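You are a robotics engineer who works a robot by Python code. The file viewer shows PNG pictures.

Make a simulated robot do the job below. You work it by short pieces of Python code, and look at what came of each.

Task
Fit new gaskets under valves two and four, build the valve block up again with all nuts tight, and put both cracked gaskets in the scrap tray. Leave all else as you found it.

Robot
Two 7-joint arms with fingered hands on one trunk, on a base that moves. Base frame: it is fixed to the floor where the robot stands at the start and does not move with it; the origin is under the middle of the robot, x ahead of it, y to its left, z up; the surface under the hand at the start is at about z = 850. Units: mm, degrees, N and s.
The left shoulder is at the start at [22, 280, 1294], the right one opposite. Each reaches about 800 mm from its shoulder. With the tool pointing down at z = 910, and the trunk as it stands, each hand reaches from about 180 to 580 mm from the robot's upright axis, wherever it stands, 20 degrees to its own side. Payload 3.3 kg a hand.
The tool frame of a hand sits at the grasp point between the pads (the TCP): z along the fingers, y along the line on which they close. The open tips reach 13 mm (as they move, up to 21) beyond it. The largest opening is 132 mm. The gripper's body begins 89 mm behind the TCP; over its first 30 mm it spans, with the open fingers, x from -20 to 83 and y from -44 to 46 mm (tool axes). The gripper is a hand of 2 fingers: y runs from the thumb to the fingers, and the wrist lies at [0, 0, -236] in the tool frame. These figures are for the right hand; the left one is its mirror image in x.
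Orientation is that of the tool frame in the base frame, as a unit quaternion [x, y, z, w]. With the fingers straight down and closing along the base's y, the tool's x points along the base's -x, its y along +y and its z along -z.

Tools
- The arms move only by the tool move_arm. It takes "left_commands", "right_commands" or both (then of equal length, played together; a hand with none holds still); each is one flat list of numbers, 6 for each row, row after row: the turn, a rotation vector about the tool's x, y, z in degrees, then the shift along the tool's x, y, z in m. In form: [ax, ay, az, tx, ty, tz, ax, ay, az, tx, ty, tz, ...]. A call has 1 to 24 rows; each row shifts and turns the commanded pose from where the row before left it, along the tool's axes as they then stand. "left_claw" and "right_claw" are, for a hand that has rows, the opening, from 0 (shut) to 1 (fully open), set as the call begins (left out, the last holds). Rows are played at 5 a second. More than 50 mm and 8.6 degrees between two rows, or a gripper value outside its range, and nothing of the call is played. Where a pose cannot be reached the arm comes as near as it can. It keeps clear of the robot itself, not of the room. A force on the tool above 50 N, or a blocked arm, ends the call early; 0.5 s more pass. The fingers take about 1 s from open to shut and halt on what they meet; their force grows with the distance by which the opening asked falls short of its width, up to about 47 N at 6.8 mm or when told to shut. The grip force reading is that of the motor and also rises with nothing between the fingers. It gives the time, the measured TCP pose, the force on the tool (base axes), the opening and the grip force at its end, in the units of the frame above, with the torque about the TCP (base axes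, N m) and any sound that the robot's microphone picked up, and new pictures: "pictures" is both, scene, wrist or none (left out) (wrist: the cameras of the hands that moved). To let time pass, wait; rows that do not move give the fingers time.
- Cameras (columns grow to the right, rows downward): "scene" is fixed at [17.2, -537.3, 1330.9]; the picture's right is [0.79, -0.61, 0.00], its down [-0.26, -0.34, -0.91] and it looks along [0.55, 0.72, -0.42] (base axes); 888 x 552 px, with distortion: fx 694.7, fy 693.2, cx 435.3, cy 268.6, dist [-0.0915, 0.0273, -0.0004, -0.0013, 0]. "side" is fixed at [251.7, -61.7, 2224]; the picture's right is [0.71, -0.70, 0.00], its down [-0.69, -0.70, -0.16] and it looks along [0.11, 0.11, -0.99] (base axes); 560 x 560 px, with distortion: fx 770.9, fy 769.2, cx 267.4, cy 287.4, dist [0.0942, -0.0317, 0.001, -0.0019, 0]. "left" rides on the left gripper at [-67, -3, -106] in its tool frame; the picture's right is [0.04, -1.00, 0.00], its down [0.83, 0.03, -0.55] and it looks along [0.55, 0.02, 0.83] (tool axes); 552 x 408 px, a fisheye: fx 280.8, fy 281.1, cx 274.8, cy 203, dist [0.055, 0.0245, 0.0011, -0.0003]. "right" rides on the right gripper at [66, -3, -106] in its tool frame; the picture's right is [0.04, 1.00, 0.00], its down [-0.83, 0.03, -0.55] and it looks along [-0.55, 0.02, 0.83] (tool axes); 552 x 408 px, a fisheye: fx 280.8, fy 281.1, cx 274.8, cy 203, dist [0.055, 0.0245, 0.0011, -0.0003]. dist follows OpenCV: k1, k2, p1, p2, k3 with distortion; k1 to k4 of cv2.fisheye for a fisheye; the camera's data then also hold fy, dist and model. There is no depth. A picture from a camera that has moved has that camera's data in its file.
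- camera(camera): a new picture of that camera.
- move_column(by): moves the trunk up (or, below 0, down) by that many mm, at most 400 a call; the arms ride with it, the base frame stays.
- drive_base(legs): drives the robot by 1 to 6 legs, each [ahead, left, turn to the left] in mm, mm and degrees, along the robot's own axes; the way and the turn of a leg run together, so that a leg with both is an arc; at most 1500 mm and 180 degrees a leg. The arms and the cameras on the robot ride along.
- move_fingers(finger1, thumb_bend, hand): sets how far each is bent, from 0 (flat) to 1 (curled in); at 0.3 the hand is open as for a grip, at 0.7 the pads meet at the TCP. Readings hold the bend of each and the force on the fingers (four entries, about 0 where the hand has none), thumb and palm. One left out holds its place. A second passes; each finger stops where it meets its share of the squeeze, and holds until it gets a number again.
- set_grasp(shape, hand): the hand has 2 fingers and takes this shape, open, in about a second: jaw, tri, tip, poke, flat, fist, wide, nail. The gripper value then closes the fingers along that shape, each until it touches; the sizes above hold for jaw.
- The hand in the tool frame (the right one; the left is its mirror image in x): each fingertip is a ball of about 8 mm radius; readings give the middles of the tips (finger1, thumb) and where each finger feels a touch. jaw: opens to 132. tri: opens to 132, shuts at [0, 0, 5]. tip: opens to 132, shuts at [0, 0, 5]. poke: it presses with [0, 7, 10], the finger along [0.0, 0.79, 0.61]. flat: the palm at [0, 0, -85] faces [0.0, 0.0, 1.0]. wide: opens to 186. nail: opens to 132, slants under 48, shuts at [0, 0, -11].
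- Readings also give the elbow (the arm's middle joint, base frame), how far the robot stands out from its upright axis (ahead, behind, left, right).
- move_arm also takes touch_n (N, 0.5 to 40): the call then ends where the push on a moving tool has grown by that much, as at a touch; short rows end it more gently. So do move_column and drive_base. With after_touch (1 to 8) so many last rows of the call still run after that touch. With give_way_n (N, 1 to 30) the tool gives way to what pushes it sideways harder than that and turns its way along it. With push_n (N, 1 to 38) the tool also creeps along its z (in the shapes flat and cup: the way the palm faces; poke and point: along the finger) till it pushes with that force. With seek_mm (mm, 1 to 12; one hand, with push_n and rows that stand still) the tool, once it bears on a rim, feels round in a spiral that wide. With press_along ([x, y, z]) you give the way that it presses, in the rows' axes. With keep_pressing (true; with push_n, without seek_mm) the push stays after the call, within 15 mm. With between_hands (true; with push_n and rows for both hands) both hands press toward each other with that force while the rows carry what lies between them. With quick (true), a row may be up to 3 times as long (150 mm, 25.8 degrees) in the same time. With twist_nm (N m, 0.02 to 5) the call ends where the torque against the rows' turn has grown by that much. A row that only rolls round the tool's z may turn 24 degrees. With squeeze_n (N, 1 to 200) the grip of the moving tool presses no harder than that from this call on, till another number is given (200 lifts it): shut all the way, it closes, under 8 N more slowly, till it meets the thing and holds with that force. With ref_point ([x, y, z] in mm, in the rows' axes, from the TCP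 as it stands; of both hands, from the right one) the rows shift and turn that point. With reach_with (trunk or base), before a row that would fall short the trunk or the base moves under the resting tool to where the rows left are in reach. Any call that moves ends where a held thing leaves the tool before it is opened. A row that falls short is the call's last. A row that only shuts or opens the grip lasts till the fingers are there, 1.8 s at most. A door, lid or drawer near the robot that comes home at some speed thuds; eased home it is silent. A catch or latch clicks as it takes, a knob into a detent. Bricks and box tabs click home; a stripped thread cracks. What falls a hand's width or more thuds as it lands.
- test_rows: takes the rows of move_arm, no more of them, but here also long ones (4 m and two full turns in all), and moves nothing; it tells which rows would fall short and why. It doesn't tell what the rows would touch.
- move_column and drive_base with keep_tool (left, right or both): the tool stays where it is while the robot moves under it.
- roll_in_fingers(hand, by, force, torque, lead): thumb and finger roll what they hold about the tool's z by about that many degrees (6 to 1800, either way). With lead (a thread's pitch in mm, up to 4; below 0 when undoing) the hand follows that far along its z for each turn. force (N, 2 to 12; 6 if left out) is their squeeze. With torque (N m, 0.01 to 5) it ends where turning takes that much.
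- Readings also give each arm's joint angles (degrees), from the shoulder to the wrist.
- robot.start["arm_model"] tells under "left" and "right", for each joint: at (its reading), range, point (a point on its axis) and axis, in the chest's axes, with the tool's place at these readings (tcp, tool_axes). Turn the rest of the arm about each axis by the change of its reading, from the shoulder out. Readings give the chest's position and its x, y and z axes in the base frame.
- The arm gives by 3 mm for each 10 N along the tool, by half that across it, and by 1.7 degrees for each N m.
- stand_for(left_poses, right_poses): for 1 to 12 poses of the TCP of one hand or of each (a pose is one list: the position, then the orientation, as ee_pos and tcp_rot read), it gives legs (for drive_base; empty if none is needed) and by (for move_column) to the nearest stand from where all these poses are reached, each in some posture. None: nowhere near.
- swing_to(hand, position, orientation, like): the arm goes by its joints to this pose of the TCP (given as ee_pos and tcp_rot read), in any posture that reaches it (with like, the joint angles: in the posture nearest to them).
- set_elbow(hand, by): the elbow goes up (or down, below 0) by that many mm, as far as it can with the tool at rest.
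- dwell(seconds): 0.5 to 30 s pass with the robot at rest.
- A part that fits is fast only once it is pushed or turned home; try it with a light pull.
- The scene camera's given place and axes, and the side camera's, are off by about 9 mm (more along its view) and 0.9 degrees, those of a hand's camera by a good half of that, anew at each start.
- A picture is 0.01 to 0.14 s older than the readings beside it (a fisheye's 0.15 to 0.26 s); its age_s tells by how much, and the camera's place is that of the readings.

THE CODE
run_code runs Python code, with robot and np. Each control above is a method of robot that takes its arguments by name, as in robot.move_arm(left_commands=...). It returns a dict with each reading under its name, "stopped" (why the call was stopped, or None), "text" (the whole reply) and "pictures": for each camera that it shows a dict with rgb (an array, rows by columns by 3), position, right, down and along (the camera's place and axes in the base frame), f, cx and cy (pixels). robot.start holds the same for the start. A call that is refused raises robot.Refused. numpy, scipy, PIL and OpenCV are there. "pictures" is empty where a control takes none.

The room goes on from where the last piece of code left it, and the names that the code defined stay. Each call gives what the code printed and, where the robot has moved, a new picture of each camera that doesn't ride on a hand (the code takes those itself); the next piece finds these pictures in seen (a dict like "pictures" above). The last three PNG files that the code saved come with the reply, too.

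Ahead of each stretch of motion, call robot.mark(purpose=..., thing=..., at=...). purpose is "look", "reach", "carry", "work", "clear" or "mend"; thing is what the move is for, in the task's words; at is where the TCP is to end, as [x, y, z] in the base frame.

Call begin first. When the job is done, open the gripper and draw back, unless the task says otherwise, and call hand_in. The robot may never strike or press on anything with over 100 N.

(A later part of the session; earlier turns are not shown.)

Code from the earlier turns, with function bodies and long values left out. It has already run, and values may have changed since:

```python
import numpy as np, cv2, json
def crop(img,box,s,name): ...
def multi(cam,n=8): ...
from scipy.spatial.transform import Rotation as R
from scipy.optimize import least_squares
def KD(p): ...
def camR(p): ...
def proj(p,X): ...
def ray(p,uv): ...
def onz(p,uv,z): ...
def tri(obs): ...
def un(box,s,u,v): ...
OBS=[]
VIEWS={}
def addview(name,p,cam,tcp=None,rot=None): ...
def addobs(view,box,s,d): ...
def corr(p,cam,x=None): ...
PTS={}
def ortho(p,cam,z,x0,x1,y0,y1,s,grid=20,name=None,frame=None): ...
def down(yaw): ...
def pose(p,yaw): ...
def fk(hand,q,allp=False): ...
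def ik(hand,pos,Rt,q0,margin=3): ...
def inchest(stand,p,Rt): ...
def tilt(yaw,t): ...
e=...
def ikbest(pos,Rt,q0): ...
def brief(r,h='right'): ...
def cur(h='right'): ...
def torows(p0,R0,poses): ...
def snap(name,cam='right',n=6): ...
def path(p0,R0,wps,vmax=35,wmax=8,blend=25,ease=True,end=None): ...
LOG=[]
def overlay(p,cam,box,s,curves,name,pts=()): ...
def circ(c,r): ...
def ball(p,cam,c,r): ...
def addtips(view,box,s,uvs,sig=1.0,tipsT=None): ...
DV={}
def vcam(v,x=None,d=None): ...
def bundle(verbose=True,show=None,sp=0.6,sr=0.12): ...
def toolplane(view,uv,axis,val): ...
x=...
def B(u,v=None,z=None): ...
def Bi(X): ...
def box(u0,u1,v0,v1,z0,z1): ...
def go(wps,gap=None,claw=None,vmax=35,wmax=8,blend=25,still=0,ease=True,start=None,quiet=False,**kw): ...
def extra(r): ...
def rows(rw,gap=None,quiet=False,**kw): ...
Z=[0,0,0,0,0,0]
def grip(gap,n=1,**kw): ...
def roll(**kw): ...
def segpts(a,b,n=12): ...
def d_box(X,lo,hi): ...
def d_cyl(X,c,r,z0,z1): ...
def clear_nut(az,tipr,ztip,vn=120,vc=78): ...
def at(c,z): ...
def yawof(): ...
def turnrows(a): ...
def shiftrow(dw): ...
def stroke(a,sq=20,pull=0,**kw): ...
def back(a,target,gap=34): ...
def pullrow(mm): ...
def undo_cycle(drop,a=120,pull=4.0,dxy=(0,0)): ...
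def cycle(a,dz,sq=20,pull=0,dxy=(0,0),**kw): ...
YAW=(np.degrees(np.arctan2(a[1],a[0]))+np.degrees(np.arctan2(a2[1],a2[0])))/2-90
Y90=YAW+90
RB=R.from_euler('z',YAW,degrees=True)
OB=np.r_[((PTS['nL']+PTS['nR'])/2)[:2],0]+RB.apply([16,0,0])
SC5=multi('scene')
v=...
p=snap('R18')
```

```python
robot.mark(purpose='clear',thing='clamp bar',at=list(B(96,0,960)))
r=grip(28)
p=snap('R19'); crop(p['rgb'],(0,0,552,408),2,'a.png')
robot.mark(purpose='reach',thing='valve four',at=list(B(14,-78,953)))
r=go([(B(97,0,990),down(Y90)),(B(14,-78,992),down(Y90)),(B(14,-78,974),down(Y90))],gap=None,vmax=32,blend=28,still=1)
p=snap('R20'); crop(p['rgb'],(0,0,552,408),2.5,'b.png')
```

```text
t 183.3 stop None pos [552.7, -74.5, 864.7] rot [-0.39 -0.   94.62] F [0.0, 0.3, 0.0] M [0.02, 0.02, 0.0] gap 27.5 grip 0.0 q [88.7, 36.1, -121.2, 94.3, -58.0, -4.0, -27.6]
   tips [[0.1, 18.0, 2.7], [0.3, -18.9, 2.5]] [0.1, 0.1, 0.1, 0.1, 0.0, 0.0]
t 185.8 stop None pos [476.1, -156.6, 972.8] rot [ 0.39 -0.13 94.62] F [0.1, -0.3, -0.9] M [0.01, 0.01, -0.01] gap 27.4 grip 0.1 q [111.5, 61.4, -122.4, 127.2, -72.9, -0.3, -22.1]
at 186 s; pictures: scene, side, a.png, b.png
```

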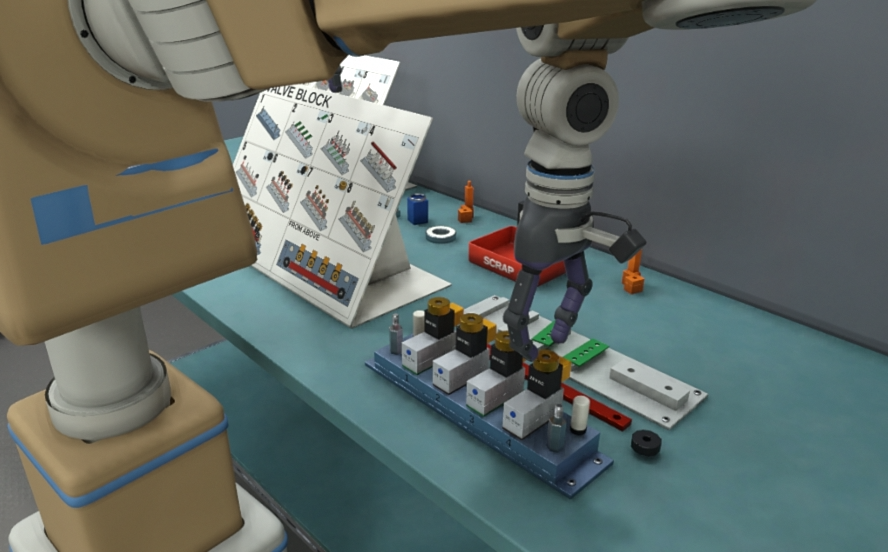

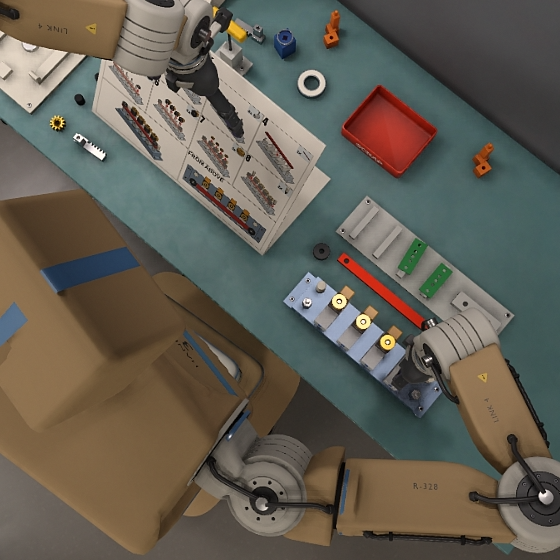

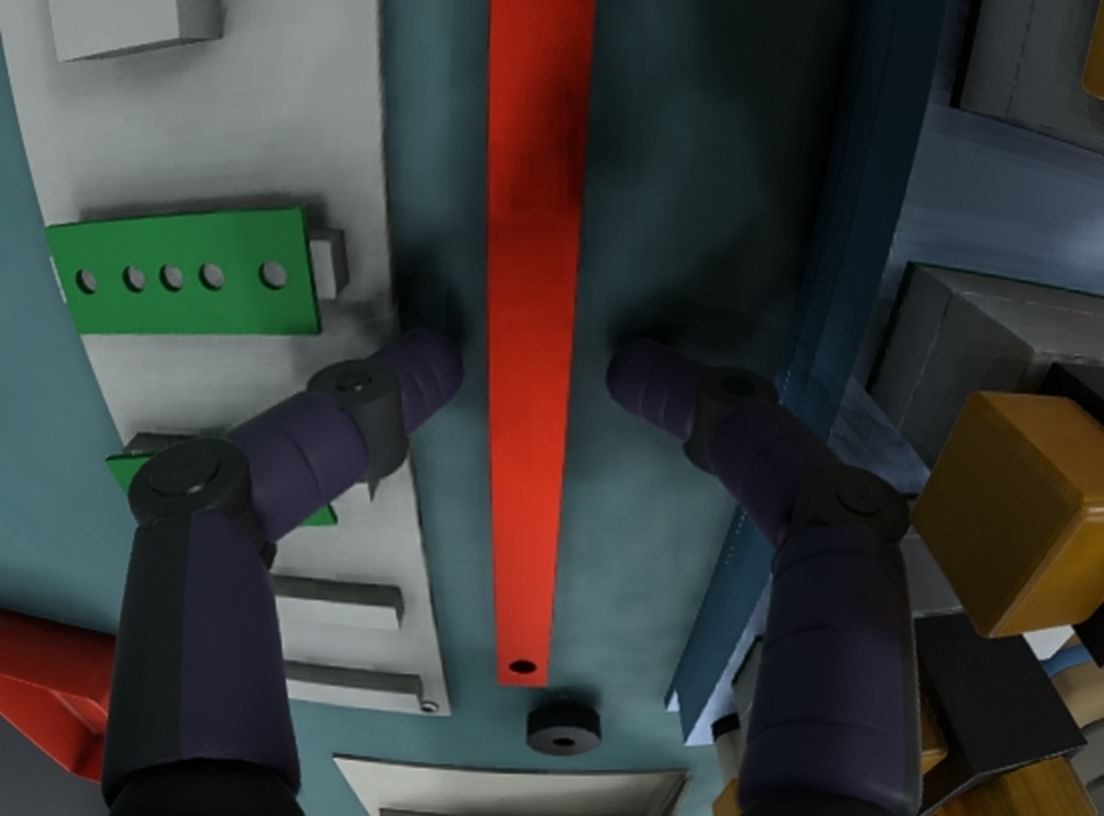

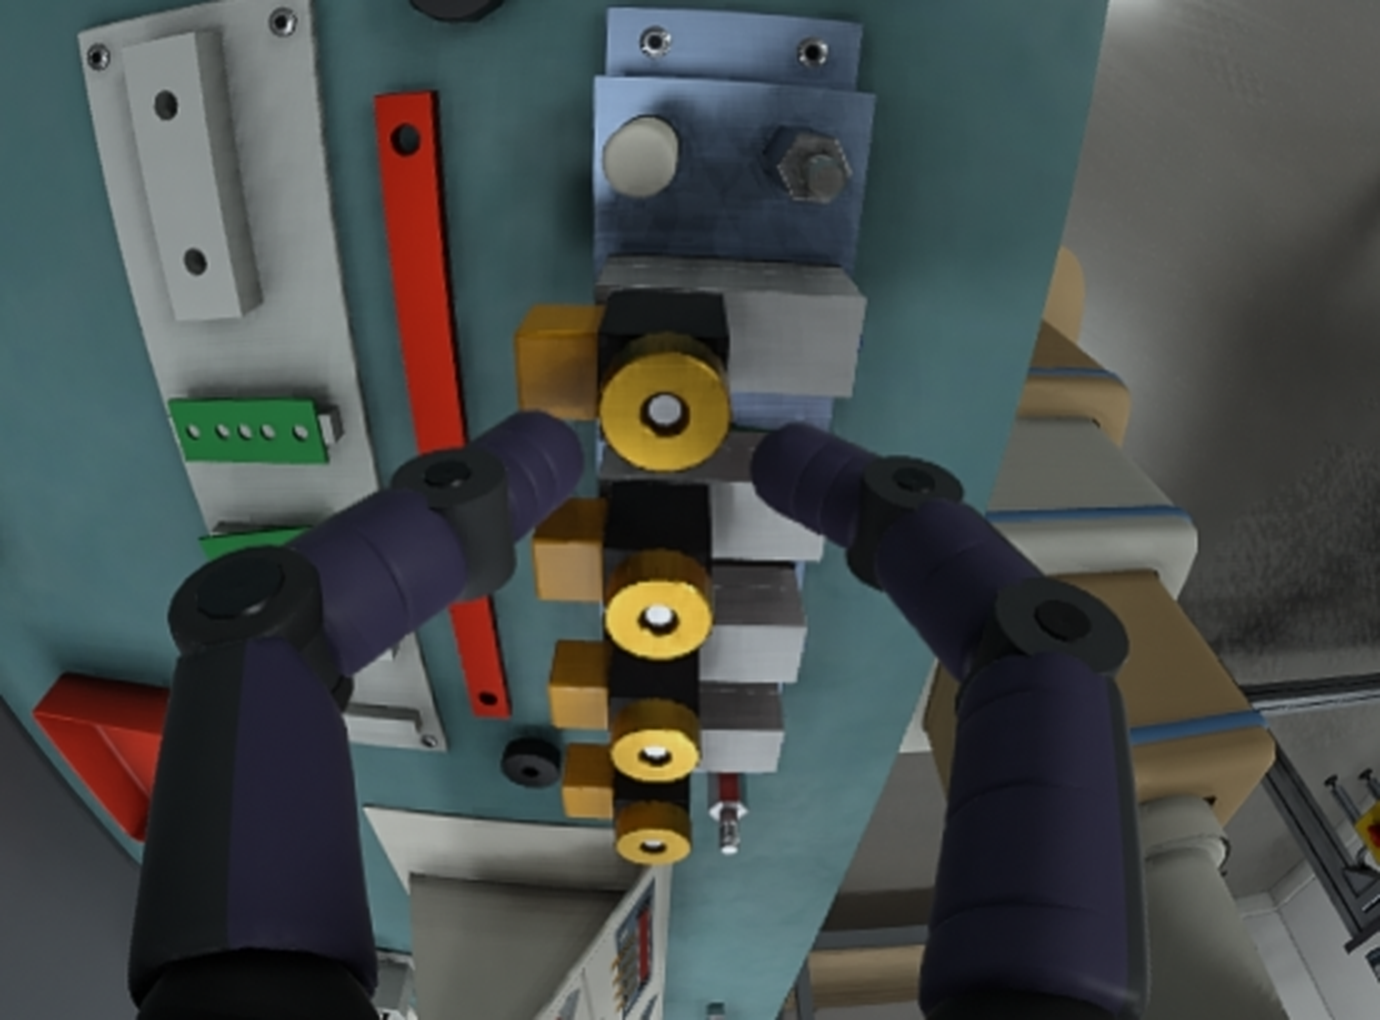

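```python
addobs('R20',(0,0),2.5,dict(c4=(665,411),c3=(659,616),c2=(655,754),c1=(653,846),stL=(729,849),stR=(826,178),bRr=(655,42),bRf=(812,52),pRr=(609,9),pRf=(862,24),kRr=(595,76),kRf=(875,95),sR=(639,160),tRf=(283,22),tRr=(98,57),hR=(165,105),hL=(195,261),gB0=(300,432),gB1=(268,432),gB2=(247,431),gB3=(223,431),gB4=(193,431),tLf=(429,740)))
addobs('R19',(0,0),2,dict(gB0=(273,274),gB1=(211,276),gB2=(171,277),gB3=(133,279),gB4=(86,281),tLf=(428,706),gA4=(1,1)) ); OBS.pop()
SC6=multi('scene'); addview('scene6',SC5,'scene'); addobs('scene6',(490,370),9,dict(stR=(622,322)))
bundle(show=['c4','stR','stL'],sp=0.9,sr=0.15)
def rebase():
    global YAW,Y90,RB,OB
    a=PTS['c1']-PTS['c4']; a2=PTS['nL']-PTS['nR']; YAW=(np.degrees(np.arctan2(a[1],a[0]))+np.degrees(np.arctan2(a2[1],a2[0])))/2-90; Y90=YAW+90
    RB=R.from_euler('z',YAW,degrees=True); OB=np.r_[((PTS['nL']+PTS['nR'])/2)[:2],0]+RB.apply([16,0,0]); print(YAW,OB)
rebase()
def valve(v,du=0,dz=0):
    return box(-32+du,32+du,v-12.5,v+12.5,882.3+dz,913.5+dz)+box(2+du,26+du,v-12,v+12,913.5+dz,943.3+dz)+box(26+du,44+du,v-10,v+10,920+dz,940+dz)+[circ(B(14+du,v,953.3+dz),12.5)]
M=box(-35.5,35.5,-137.5,137.5,856,880.3)+valve(-78)+valve(-26)
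overlay(SC6,'scene',(470,330,600,460),9,M,'a.png')
overlay(vcam('R20',np.zeros(6)),'right',(190,0,370,270),4.5,M,'b.png');
```

```text
scene [ 9.83  1.77  1.11 -0.52  1.05  0.23]
side [-0.04 -5.88  1.39  0.3  -0.4  -0.02]
left [ 5.1  -0.06 -4.3  -0.05  0.07 -0.26]
right [ 3.38  1.92  9.06  0.09  0.04 -0.22]
scene rms 0.43 None [('tRr', array([ 0.2, -2.8]))]
side rms 0.21 None []
L0 rms 0.2 [ 0.16 -1.33 -1.35  0.17 -0.06  0.03] []
R0 rms 0.28 [ 2.54 -0.12  0.51 -0.11  0.1   0.14] []
R1 rms 0.28 [-0.1   0.97 -0.07  0.05  0.05  0.04] []
L1 rms 0.48 [ 0.06 -0.03  0.49 -0.01  0.02  0.03] [('bLf', array([-0.5, -1. ]))]
R2 rms 0.41 [ 1.18  0.19  0.05 -0.09  0.15  0.12] [('sL', array([ 1.9, -0.8]))]
R3 rms 0.12 [ 0.21  0.57  0.13  0.05 -0.11  0.02] []
R5 rms 0.22 [-0.09 -0.62 -0.54  0.06  0.02  0.1 ] []
R6 rms 0.32 [-0.85 -0.59 -2.35  0.04 -0.03 -0.28] []
R8 rms 0.14 [ 0.39  0.97  2.18 -0.04  0.02  0.07] []
scene4 rms 0.24 None []
R10 rms 0.31 [-0.17 -1.17 -1.   -0.08 -0.14 -0.08] []
R12 rms 0.2 [-0.48 -0.2  -0.38 -0.03  0.06 -0.09] []
R14 rms 0.24 [-0.4   0.41  0.68 -0.15 -0.1  -0.02] []
R19 rms 0.19 [-0.02 -0.49  0.76  0.06  0.02  0.04] []
R20 rms 0.21 [-0.5   0.36  0.13  0.02 -0.02 -0.02] []
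scene6 rms 0.18 None []
known [[-0.2, 0.1], [-1.2, 0.6], [2.9, -2.8], [3.6, -3.7]]
c4 [ 477.4 -157.2  953.1]; stL [432.1  37.7 931.2]; stR [ 451.2 -201.2  930. ]; 4.56567679635728 [457.31 -80.45   0.  ]
at 186 s; pictures: a.png, b.png
```

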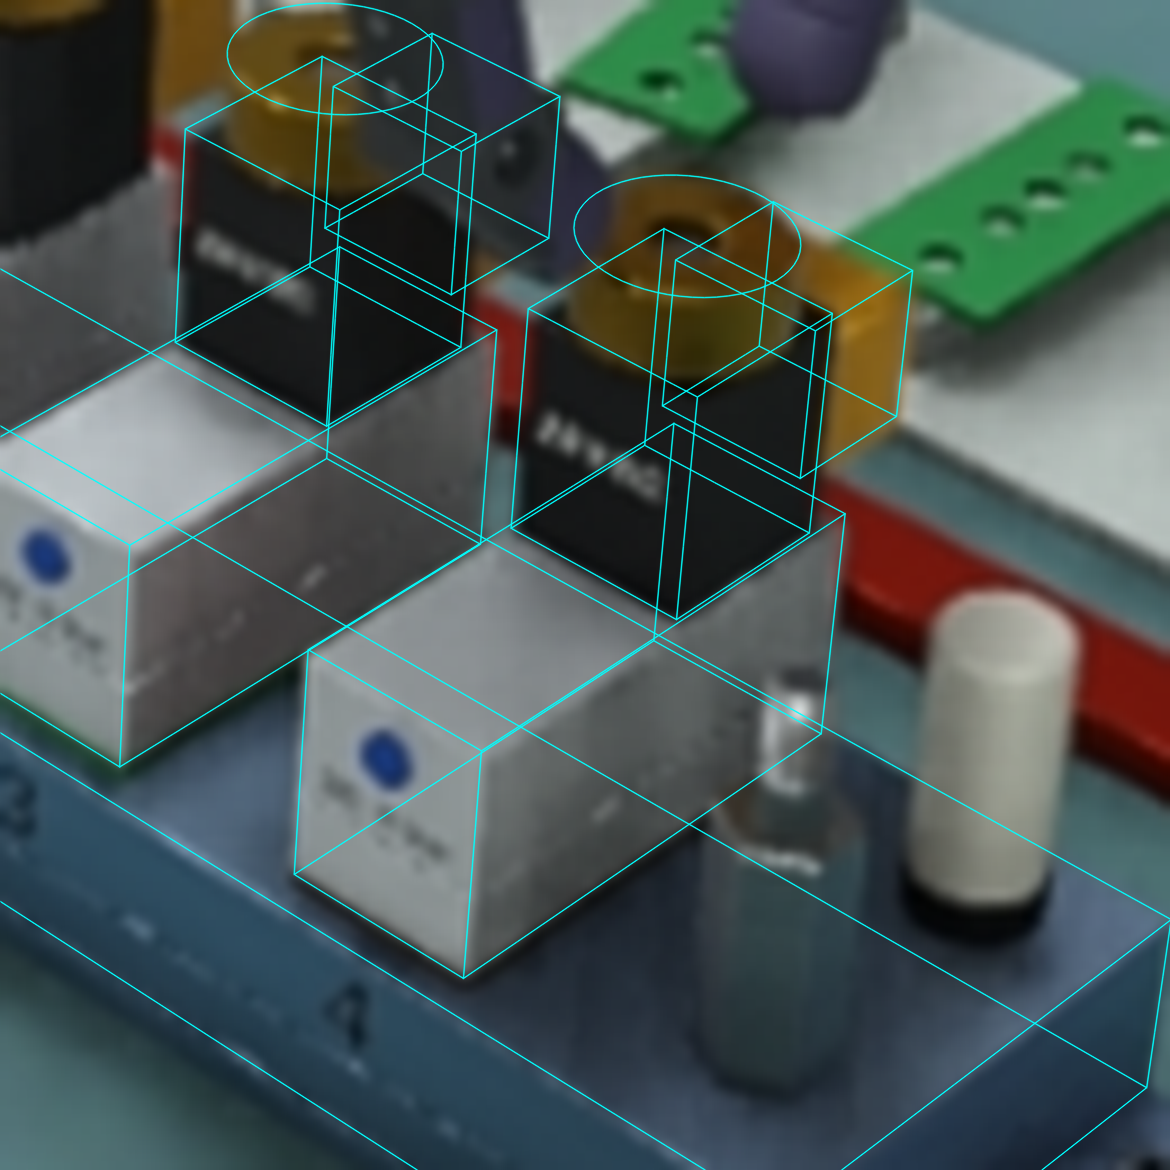

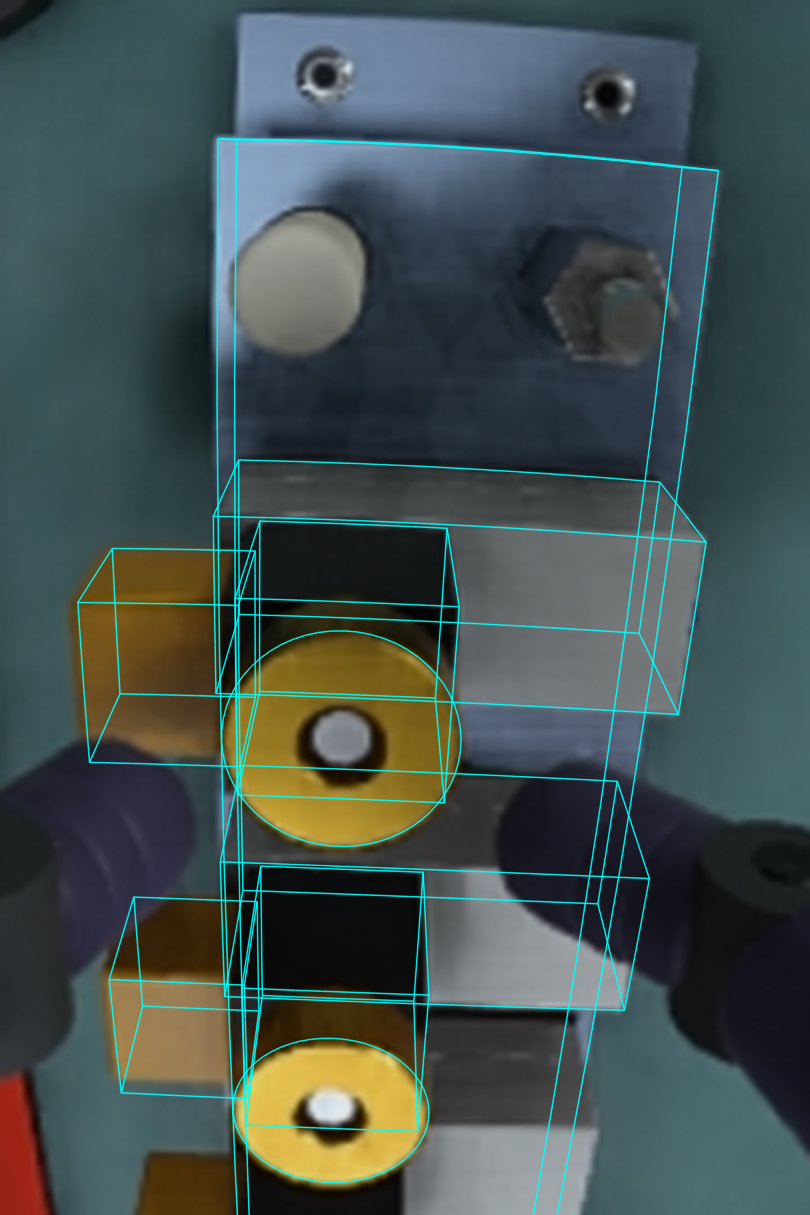

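```python
r=go([(B(14,-78,953.8)-DV['R20'][:3],down(Y90))],gap=37,vmax=8,still=1)
r=grip(0,n=2,squeeze_n=200)
V4grip=cur()
p=snap('R21'); crop(p['rgb'],(150,0,400,300),3.5,'a.png')
robot.mark(purpose='carry',thing='valve four',at=list(B(14,-215,924)))
r=rows([pullrow(2),pullrow(3),pullrow(4),pullrow(5),pullrow(5),Z],touch_n=20)
p=multi('scene'); SC7=p; crop(p['rgb'],(470,310,600,460),8,'b.png')
p=snap('R22'); crop(p['rgb'],(150,0,400,300),3.5,'c.png')
```

```text
t 186.9 stop None pos [477.7, -156.8, 952.6] rot [-0.13 -0.   94.62] F [-0.3, 0.8, -0.7] M [0.01, -0.03, -0.02] gap 35.3 grip 0.1 q [107.8, 60.8, -123.3, 125.1, -70.5, -3.5, -23.9]
t 188.2 stop None pos [478.9, -156.0, 953.5] rot [-0.   -0.   94.62] F [0.2, 0.1, 3.7] M [0.07, 0.13, -0.02] gap 19.0 grip 32.5 q [107.9, 60.8, -123.2, 125.0, -70.5, -3.2, -23.8]
   tips [[0.2, 12.9, 2.8], [0.1, -10.8, 2.6]] [37.9, 0.1, 0.0, 0.0, 41.2, 0.0]
t 189.9 stop None pos [478.9, -157.9, 970.8] rot [-0.13 -0.13 94.62] F [-0.2, 0.0, -1.8] M [0.0, 0.01, 0.03] gap 16.5 grip 41.8 q [110.8, 61.6, -121.8, 126.6, -73.3, -0.7, -22.8]
at 190 s; pictures: scene, side, a.png, b.png, c.png
```

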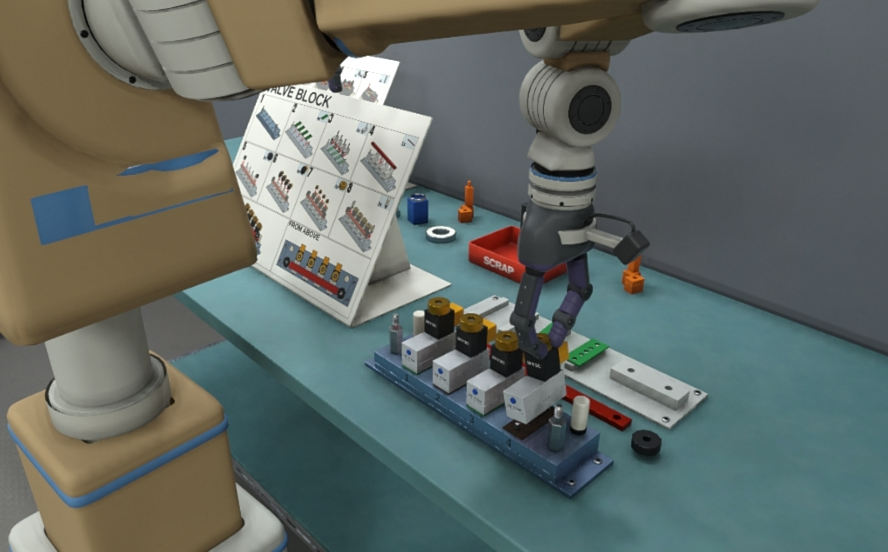

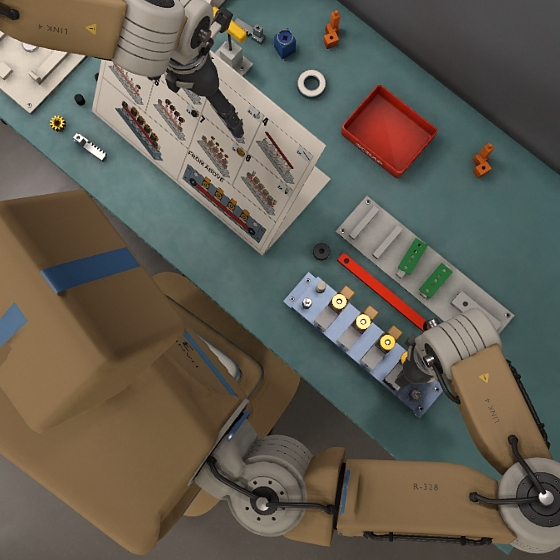

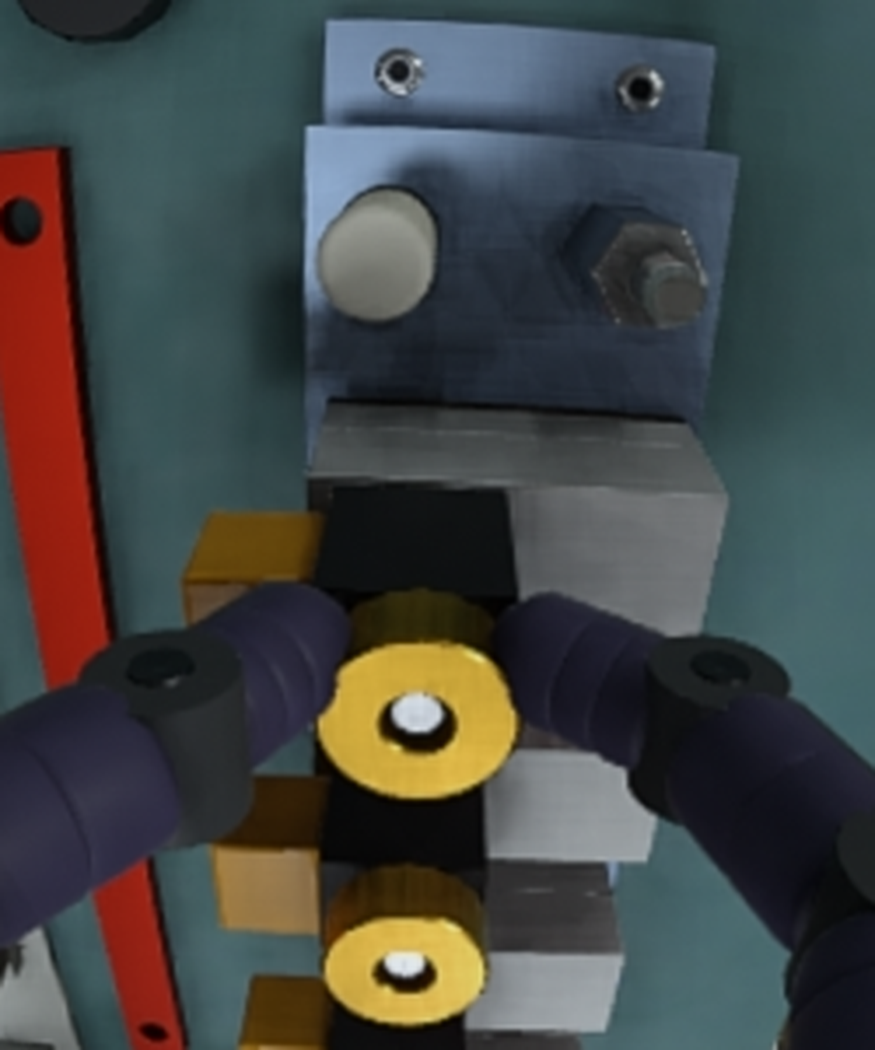

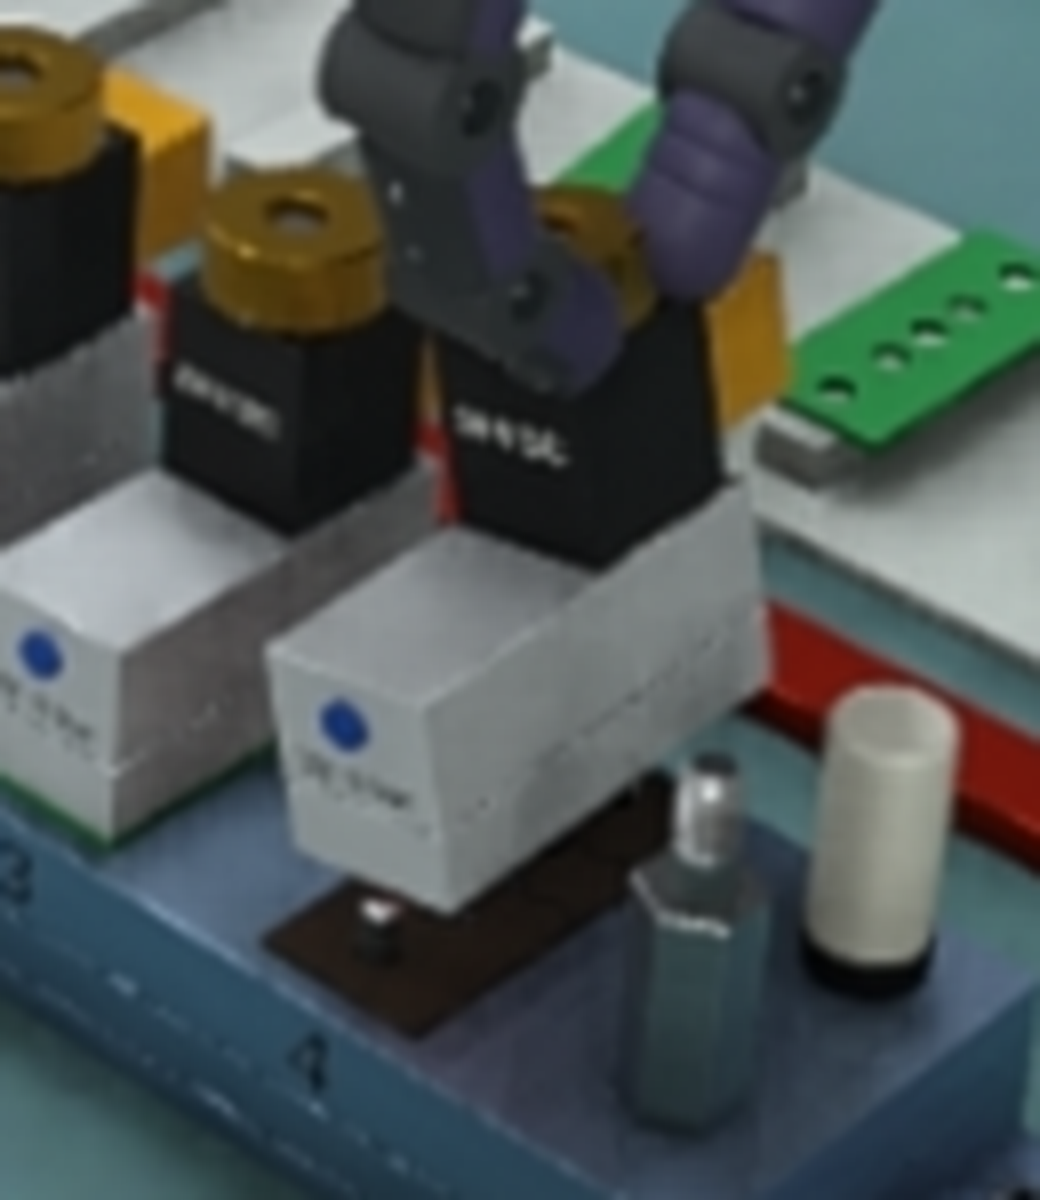

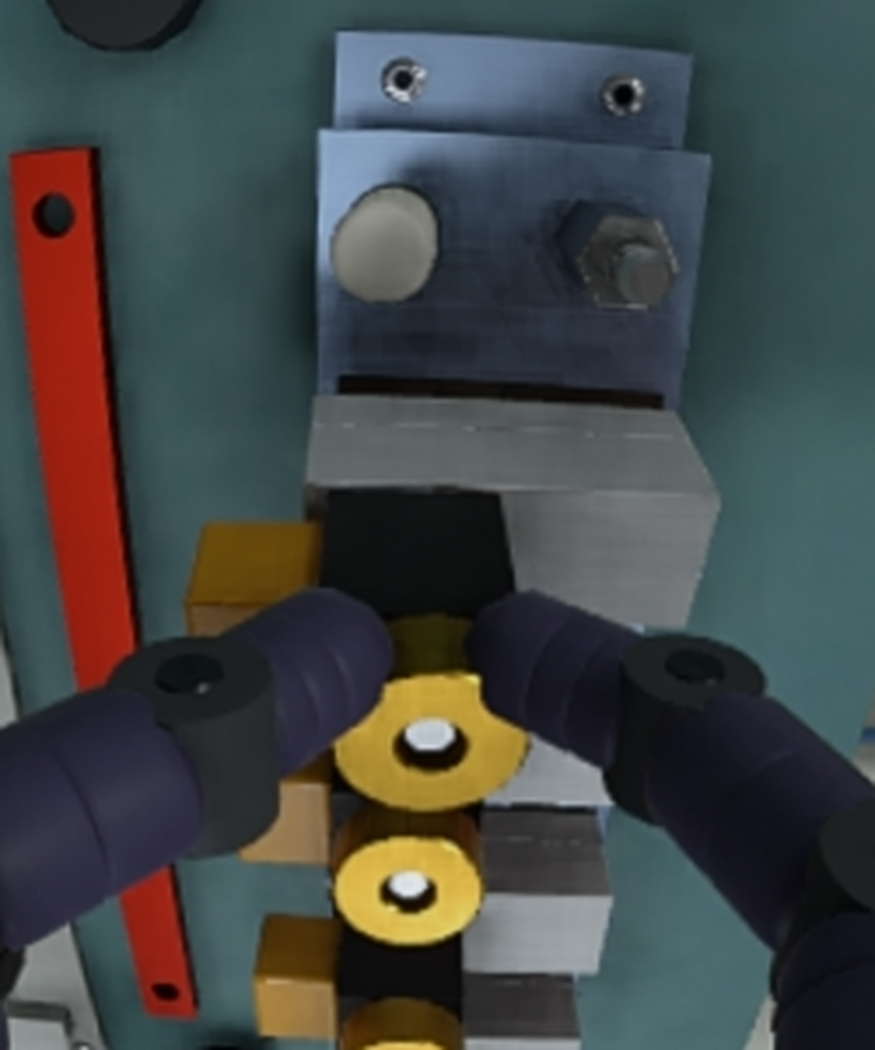

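```python
for r_ in LOG[-3:]: print(r_['t'],r_['right_fingertips'],r_['right_finger forces'],r_['right_finger_gap'],r_['right_bend'],r_['right_finger_force'])
r_=robot.camera(camera='right'); print(r_['t'],r_['right_fingertips'],r_['right_finger forces'],r_['right_finger_gap'],r_['right_ee_pos'])
print(LOG[-1]['text'])
def fitpose(obs,x0=np.zeros(6),c=None):
    # obs: (camera dict, block-frame point at rest, pixel); returns shift (block frame) and rotvec about c
    def T(x,X): return B(c+R.from_rotvec(np.radians(x[3:])).apply(np.array(X,float)-c)+x[:3])
    f=lambda x: np.concatenate([proj(q,T(x,X))[0]-uv for q,X,uv in obs])
    s=least_squares(f,x0,loss='soft_l1',f_scale=.7); return s.x,f(s.x).reshape(-1,2),T
addobs('R22',(150,0),3.5,dict(bRr=(404,79),bRf=(623,95),pRr=(336,31),pRf=(693,55),kRr=(318,129),kRf=(711,155),stR=(648,277),c3=(408,890),sR=(381,249)))
def locate(view,prior=(1.5,.25)):
    ob=[(PTS[k],uv) for v,k,uv in OBS if v==view and k in PTS]; X=np.array([o[0] for o in ob]); U=np.array([o[1] for o in ob])
    f=lambda d: np.r_[(proj(vcam(view,None,d),X)-U).ravel()/.35,d[:3]/prior[0],d[3:]/prior[1]]
    s=least_squares(f,np.zeros(6),loss='soft_l1',f_scale=2); DV[view]=s.x
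    print(view,'corr',s.x,'rms px',(np.sqrt((s.fun[:-6]**2).mean())*.35).round(2),'true tcp in block',Bi(VIEWS[view]['tcp']+s.x[:3])); return s.x
locate('R22')
qs=corr(SC7,'scene'); qr=vcam('R22'); v=-78
ob=[(qs,(-32,v+12.5,913.5),un((470,310),8,267,650)),(qs,(-32,v-12.5,913.5),un((470,310),8,423,706)),(qs,(-32,v-12.5,882.3),un((470,310),8,455,912)),(qs,(-32,v+12.5,882.3),un((470,310),8,298,852)),(qs,(32,v-12.5,913.5),un((470,310),8,748,481)),(qs,(32,v-12.5,882.3),un((470,310),8,775,685)),
 (qr,(32,v-12.5,882.3),un((150,0),3.5,315,396)),(qr,(-32,v-12.5,882.3),un((150,0),3.5,675,411)),(qr,(32,v-12.5,913.5),un((150,0),3.5,304,485)),(qr,(-32,v-12.5,913.5),un((150,0),3.5,720,498)),(qr,(14,v,953.2),un((150,0),3.5,430,742))]
x,e,T=fitpose(ob,np.array([0,0,15,0,0,0.]),np.array([14,v,953.2])); print(x,e.round(1).tolist())
print('nut top in tool',VIEWS['R22']['rot'].inv().apply(T(x,(14,v,953.2))-VIEWS['R22']['tcp']-DV['R22'][:3]),'bottom centre',Bi(T(x,(0,v,882.3))))
```

```text
186.9 [[0.0, 26.3, 4.7], [-0.3, -26.9, 5.0]] [0.0, 0.0, 0.0, 0.0, 0.1, 0.0] 35.3 [0.59, 0.59] 0.1
188.2 [[0.2, 12.9, 2.8], [0.1, -10.8, 2.6]] [37.9, 0.1, 0.0, 0.0, 41.2, 0.0] 19.0 [0.68, 0.66] 32.5
189.9 [[0.3, 14.0, 3.6], [0.2, -9.5, 2.4]] [24.8, 0.1, 0.0, 0.0, 25.0, 0.0] 16.5 [0.67, 0.66] 41.8
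Traceback (most recent call last):
  File "code39", line 3, in <module>
    r_=robot.camera(camera='right'); print(r_['t'],r_['right_fingertips'],r_['right_finger forces'],r_['right_finger_gap'],r_['right_ee_pos'])
                                           ~~^^^^^
KeyError: 't'
at 190 s; pictures: none, as the robot has not moved
```

```python
def fitpose(obs,x0=np.zeros(6),c=None):
    def T(x,X): return B(c+R.from_rotvec(np.radians(x[3:])).apply(np.array(X,float)-c)+x[:3])
    f=lambda x: np.concatenate([proj(q,T(x,X))[0]-uv for q,X,uv in obs])
    s=least_squares(f,x0,loss='soft_l1',f_scale=.7); return s.x,f(s.x).reshape(-1,2),T
addobs('R22',(150,0),3.5,dict(bRr=(404,79),bRf=(623,95),pRr=(336,31),pRf=(693,55),kRr=(318,129),kRf=(711,155),stR=(648,277),c3=(408,890),sR=(381,249)))
def locate(view,prior=(1.5,.25)):
    ob=[(PTS[k],uv) for v,k,uv in OBS if v==view and k in PTS]; X=np.array([o[0] for o in ob]); U=np.array([o[1] for o in ob])
    f=lambda d: np.r_[(proj(vcam(view,None,d),X)-U).ravel()/.35,d[:3]/prior[0],d[3:]/prior[1]]
    s=least_squares(f,np.zeros(6),loss='soft_l1',f_scale=2); DV[view]=s.x
    print(view,'corr',s.x,'rms px',(np.sqrt((s.fun[:-6]**2).mean())*.35).round(2),'true tcp in block',Bi(VIEWS[view]['tcp']+s.x[:3])); return s.x
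locate('R22')
qs=corr(SC7,'scene'); qr=vcam('R22'); v=-78
ob=[(qs,(-32,v+12.5,913.5),un((470,310),8,267,650)),(qs,(-32,v-12.5,913.5),un((470,310),8,423,706)),(qs,(-32,v-12.5,882.3),un((470,310),8,455,912)),(qs,(-32,v+12.5,882.3),un((470,310),8,298,852)),(qs,(32,v-12.5,913.5),un((470,310),8,748,481)),(qs,(32,v-12.5,882.3),un((470,310),8,775,685)),
 (qr,(32,v-12.5,882.3),un((150,0),3.5,315,396)),(qr,(-32,v-12.5,882.3),un((150,0),3.5,675,411)),(qr,(32,v-12.5,913.5),un((150,0),3.5,304,485)),(qr,(-32,v-12.5,913.5),un((150,0),3.5,720,498)),(qr,(14,v,953.2),un((150,0),3.5,430,742))]
x,e,T=fitpose(ob,np.array([0,0,15,0,0,0.]),np.array([14,v,953.2])); print(x,e.round(1).tolist())
print('nut top in tool',VIEWS['R22']['rot'].inv().apply(T(x,(14,v,953.2))-VIEWS['R22']['tcp']-DV['R22'][:3]),'bottom centre',Bi(T(x,(0,v,882.3))))
addobs('R21',(150,0),3.5,dict(bRr=(399,72),bRf=(640,89),pRr=(327,19),pRf=(716,46),kRr=(305,126),kRf=(739,156),stR=(676,295),c3=(405,970),sR=(374,263))); locate('R21')
print(Bi(onz(vcam('R21'),un((150,0),3.5,418,720),953.2)))
p=multi('right'); crop(p['rgb'],(200,130,350,260),7,'a.png'); print(p['position'],VIEWS['R22']['p']['position'])
```

```text
R22 corr [-1.47 -0.29 -0.84 -0.15  0.01  0.02] rms px 0.32 true tcp in block [ 13.86 -79.1  969.96]
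[ -2.16   9.77  16.67 -10.26  -3.33  -0.24] [[-0.2, -0.6], [-0.5, -0.4], [-1.0, 1.1], [-0.3, 0.8], [-0.2, -1.0], [-0.8, -0.3], [-0.7, -0.5], [-0.0, -0.9], [-1.0, 0.2], [0.8, 0.2], [-0.0, -0.6]]
nut top in tool [-10.87   2.01   0.08] bottom centre [  1.93 -80.88 899.41]
R21 corr [-1.29 -1.09 -0.96 -0.09 -0.06 -0.06] rms px 0.26 true tcp in block [ 14.13 -78.01 952.54]
[[ 13.46 -71.62 953.2 ]]
[ 487.4 -223.2 1077.3] [ 487.4 -223.2 1077.3]
at 190 s; pictures: a.png
```

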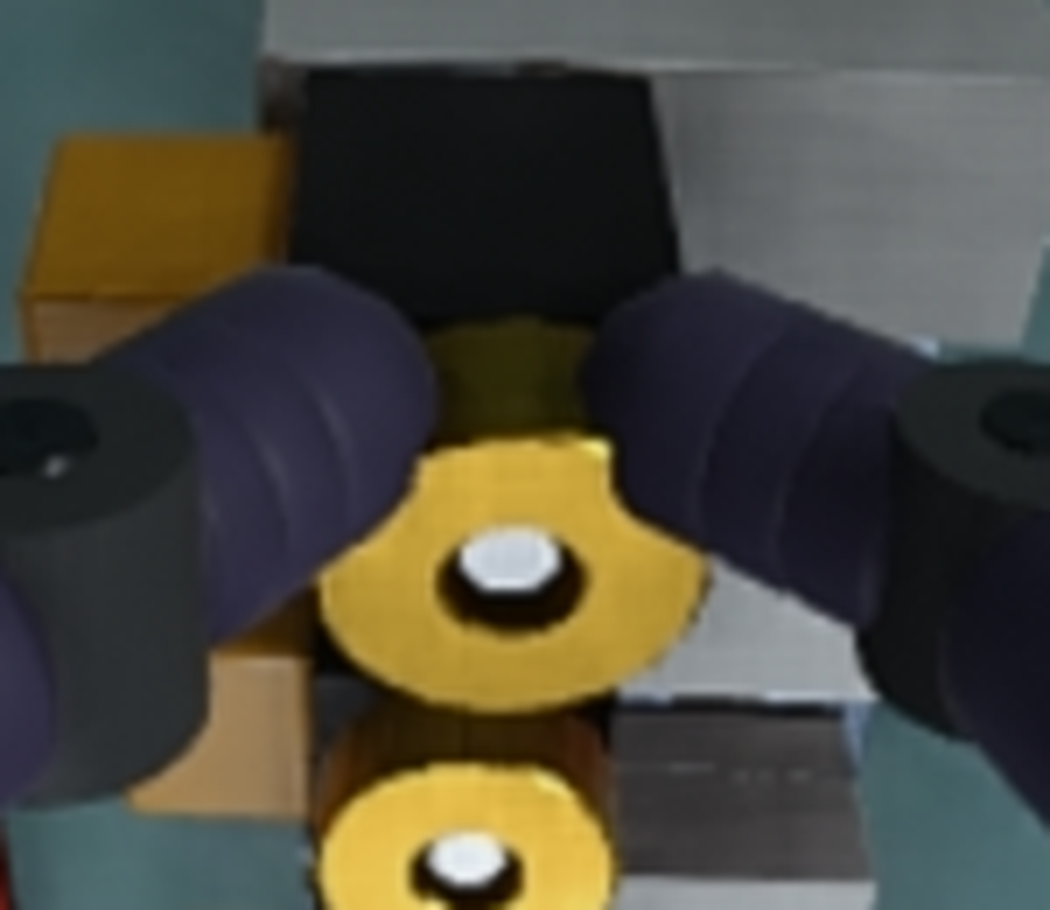

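```python
robot.mark(purpose='mend',thing='valve four (pinch slipped; set it back on its pins)',at=list(cur()[0]+RB.apply([-2,3,-15])))
d=RB.apply([-1.9,2.9,-4.5])
r=rows([shiftrow(d/2),shiftrow(d/2),Z]); print(r['right_fingertips'],r['right_finger forces'])
SC8=multi('scene'); crop(SC8['rgb'],(470,310,600,460),8,'b.png')
p=snap('R23'); crop(p['rgb'],(150,0,400,300),3.5,'c.png')
```

```text
t 190.7 stop None pos [477.7, -156.6, 967.3] rot [-0.13 -0.26 94.62] F [-0.3, 0.4, -2.9] M [-0.03, -0.01, -0.02] gap 16.0 grip 47.0 q [110.1, 61.1, -121.8, 126.9, -72.8, -1.4, -22.1]
[[0.3, 14.0, 3.6], [0.2, -9.5, 2.4]] [38.3, 0.0, 0.0, 0.1, 38.6, 0.0]
at 191 s; pictures: scene, side, b.png, c.png
```

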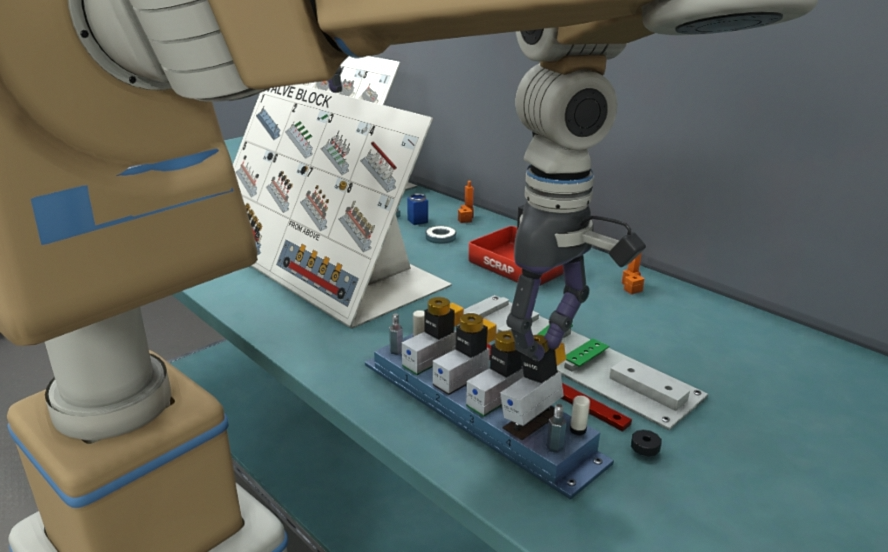

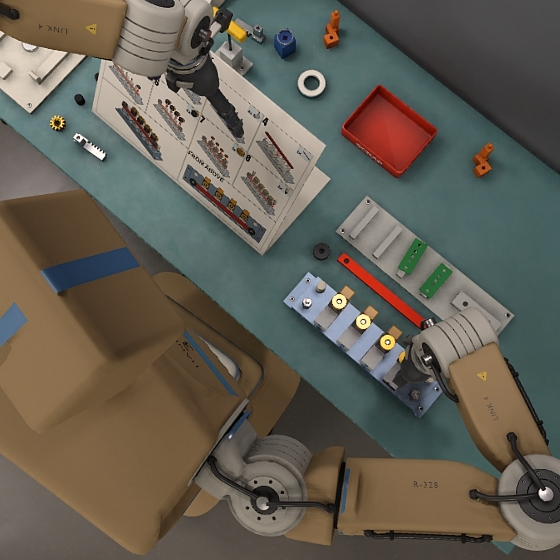

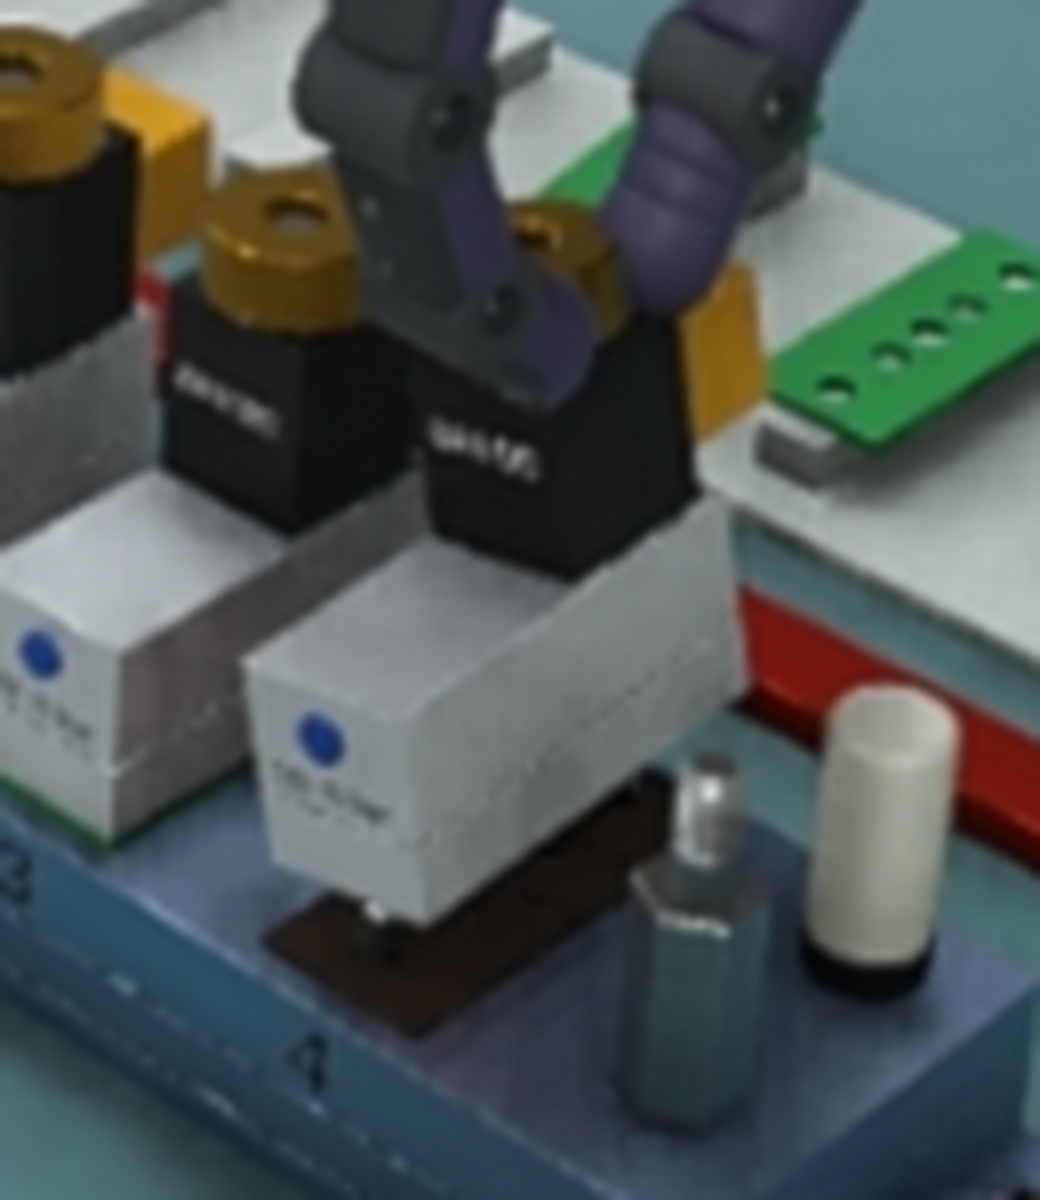

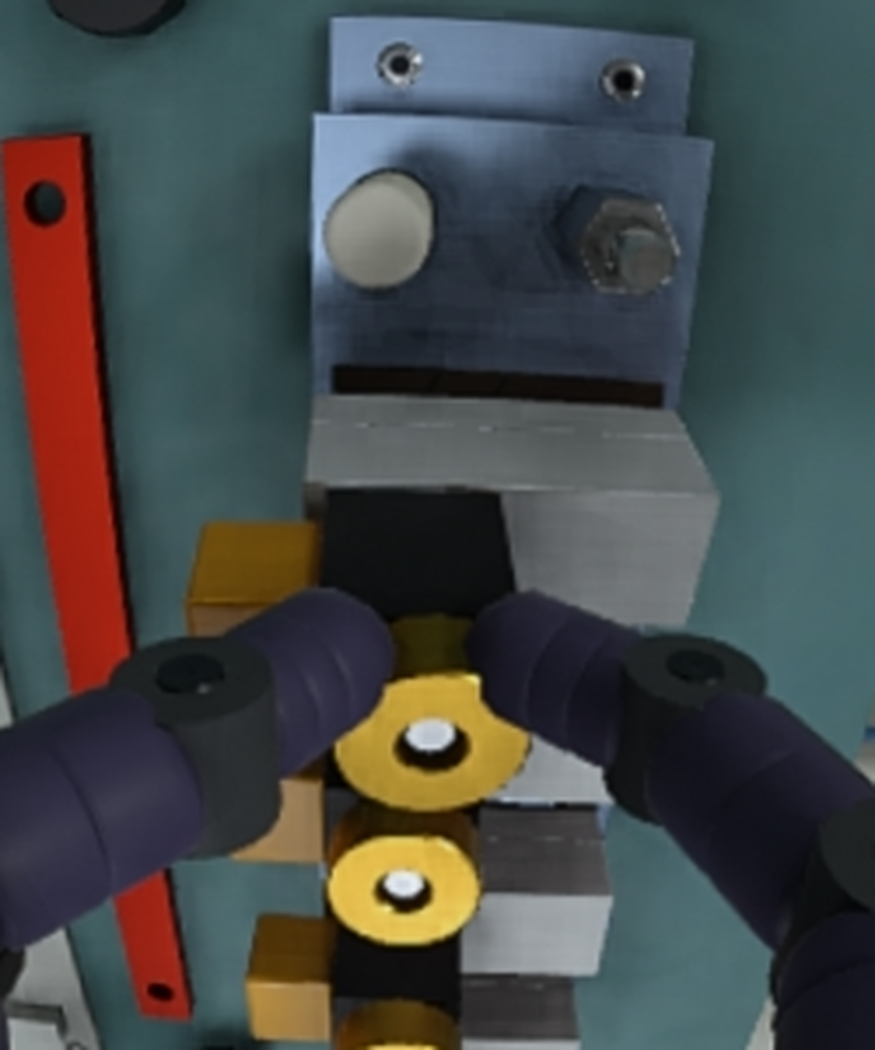

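```python
V=VIEWS['R22']; Ph=V['tcp']+DV['R22'][:3]; Rh=V['rot']
Rv=RB*R.from_rotvec(np.radians(x[3:])); Pv=T(x,(0,-78,882.3))     # valve bottom centre and axes
rel_p=Rh.inv().apply(Pv-Ph); rel_R=Rh.inv()*Rv
def handfor(Pb,Rb,rel_p,rel_R):
    Rt=Rb*rel_R.inv(); return Pb-Rt.apply(rel_p),Rt
p0,R0=cur()
w=[(p0+[0,0,50],R0),(p0+RB.apply([0,-135,50]),R0),handfor(B(0,-215,862),RB,rel_p,rel_R)]
print(w[-1][0]); print(robot.test_rows(right_commands=torows(p0,R0,w))['text'])
robot.mark(purpose='carry',thing='valve four',at=list(w[-1][0]-[0,0,11]))
r=go(w,vmax=20,wmax=3,blend=12,still=1); print(r['right_fingertips'],r['right_finger forces'])
SC9=multi('scene'); crop(SC9['rgb'],(560,360,720,552),6,'b.png')
p=snap('R24'); crop(p['rgb'],(150,0,400,300),3.5,'c.png')
```

```text
[ 491.24 -304.14  930.93]
every row is in reach
right fingertips at the last pose, as now bent (base frame): [[476.0, -304.0, 928.0], [500.0, -302.0, 929.0]]
t 194.2 stop None pos [491.0, -304.0, 932.2] rot [10.96 -4.51 94.51] F [-0.4, -0.3, -1.5] M [-0.02, -0.01, 0.0] gap 16.0 grip 46.9 q [117.1, 78.3, -137.1, 93.0, -69.0, 14.5, -72.1]
[[0.3, 14.0, 3.6], [0.2, -9.5, 2.4]] [37.8, 0.0, 0.0, 0.0, 39.3, 0.1]
at 194 s; pictures: scene, side, b.png, c.png
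```

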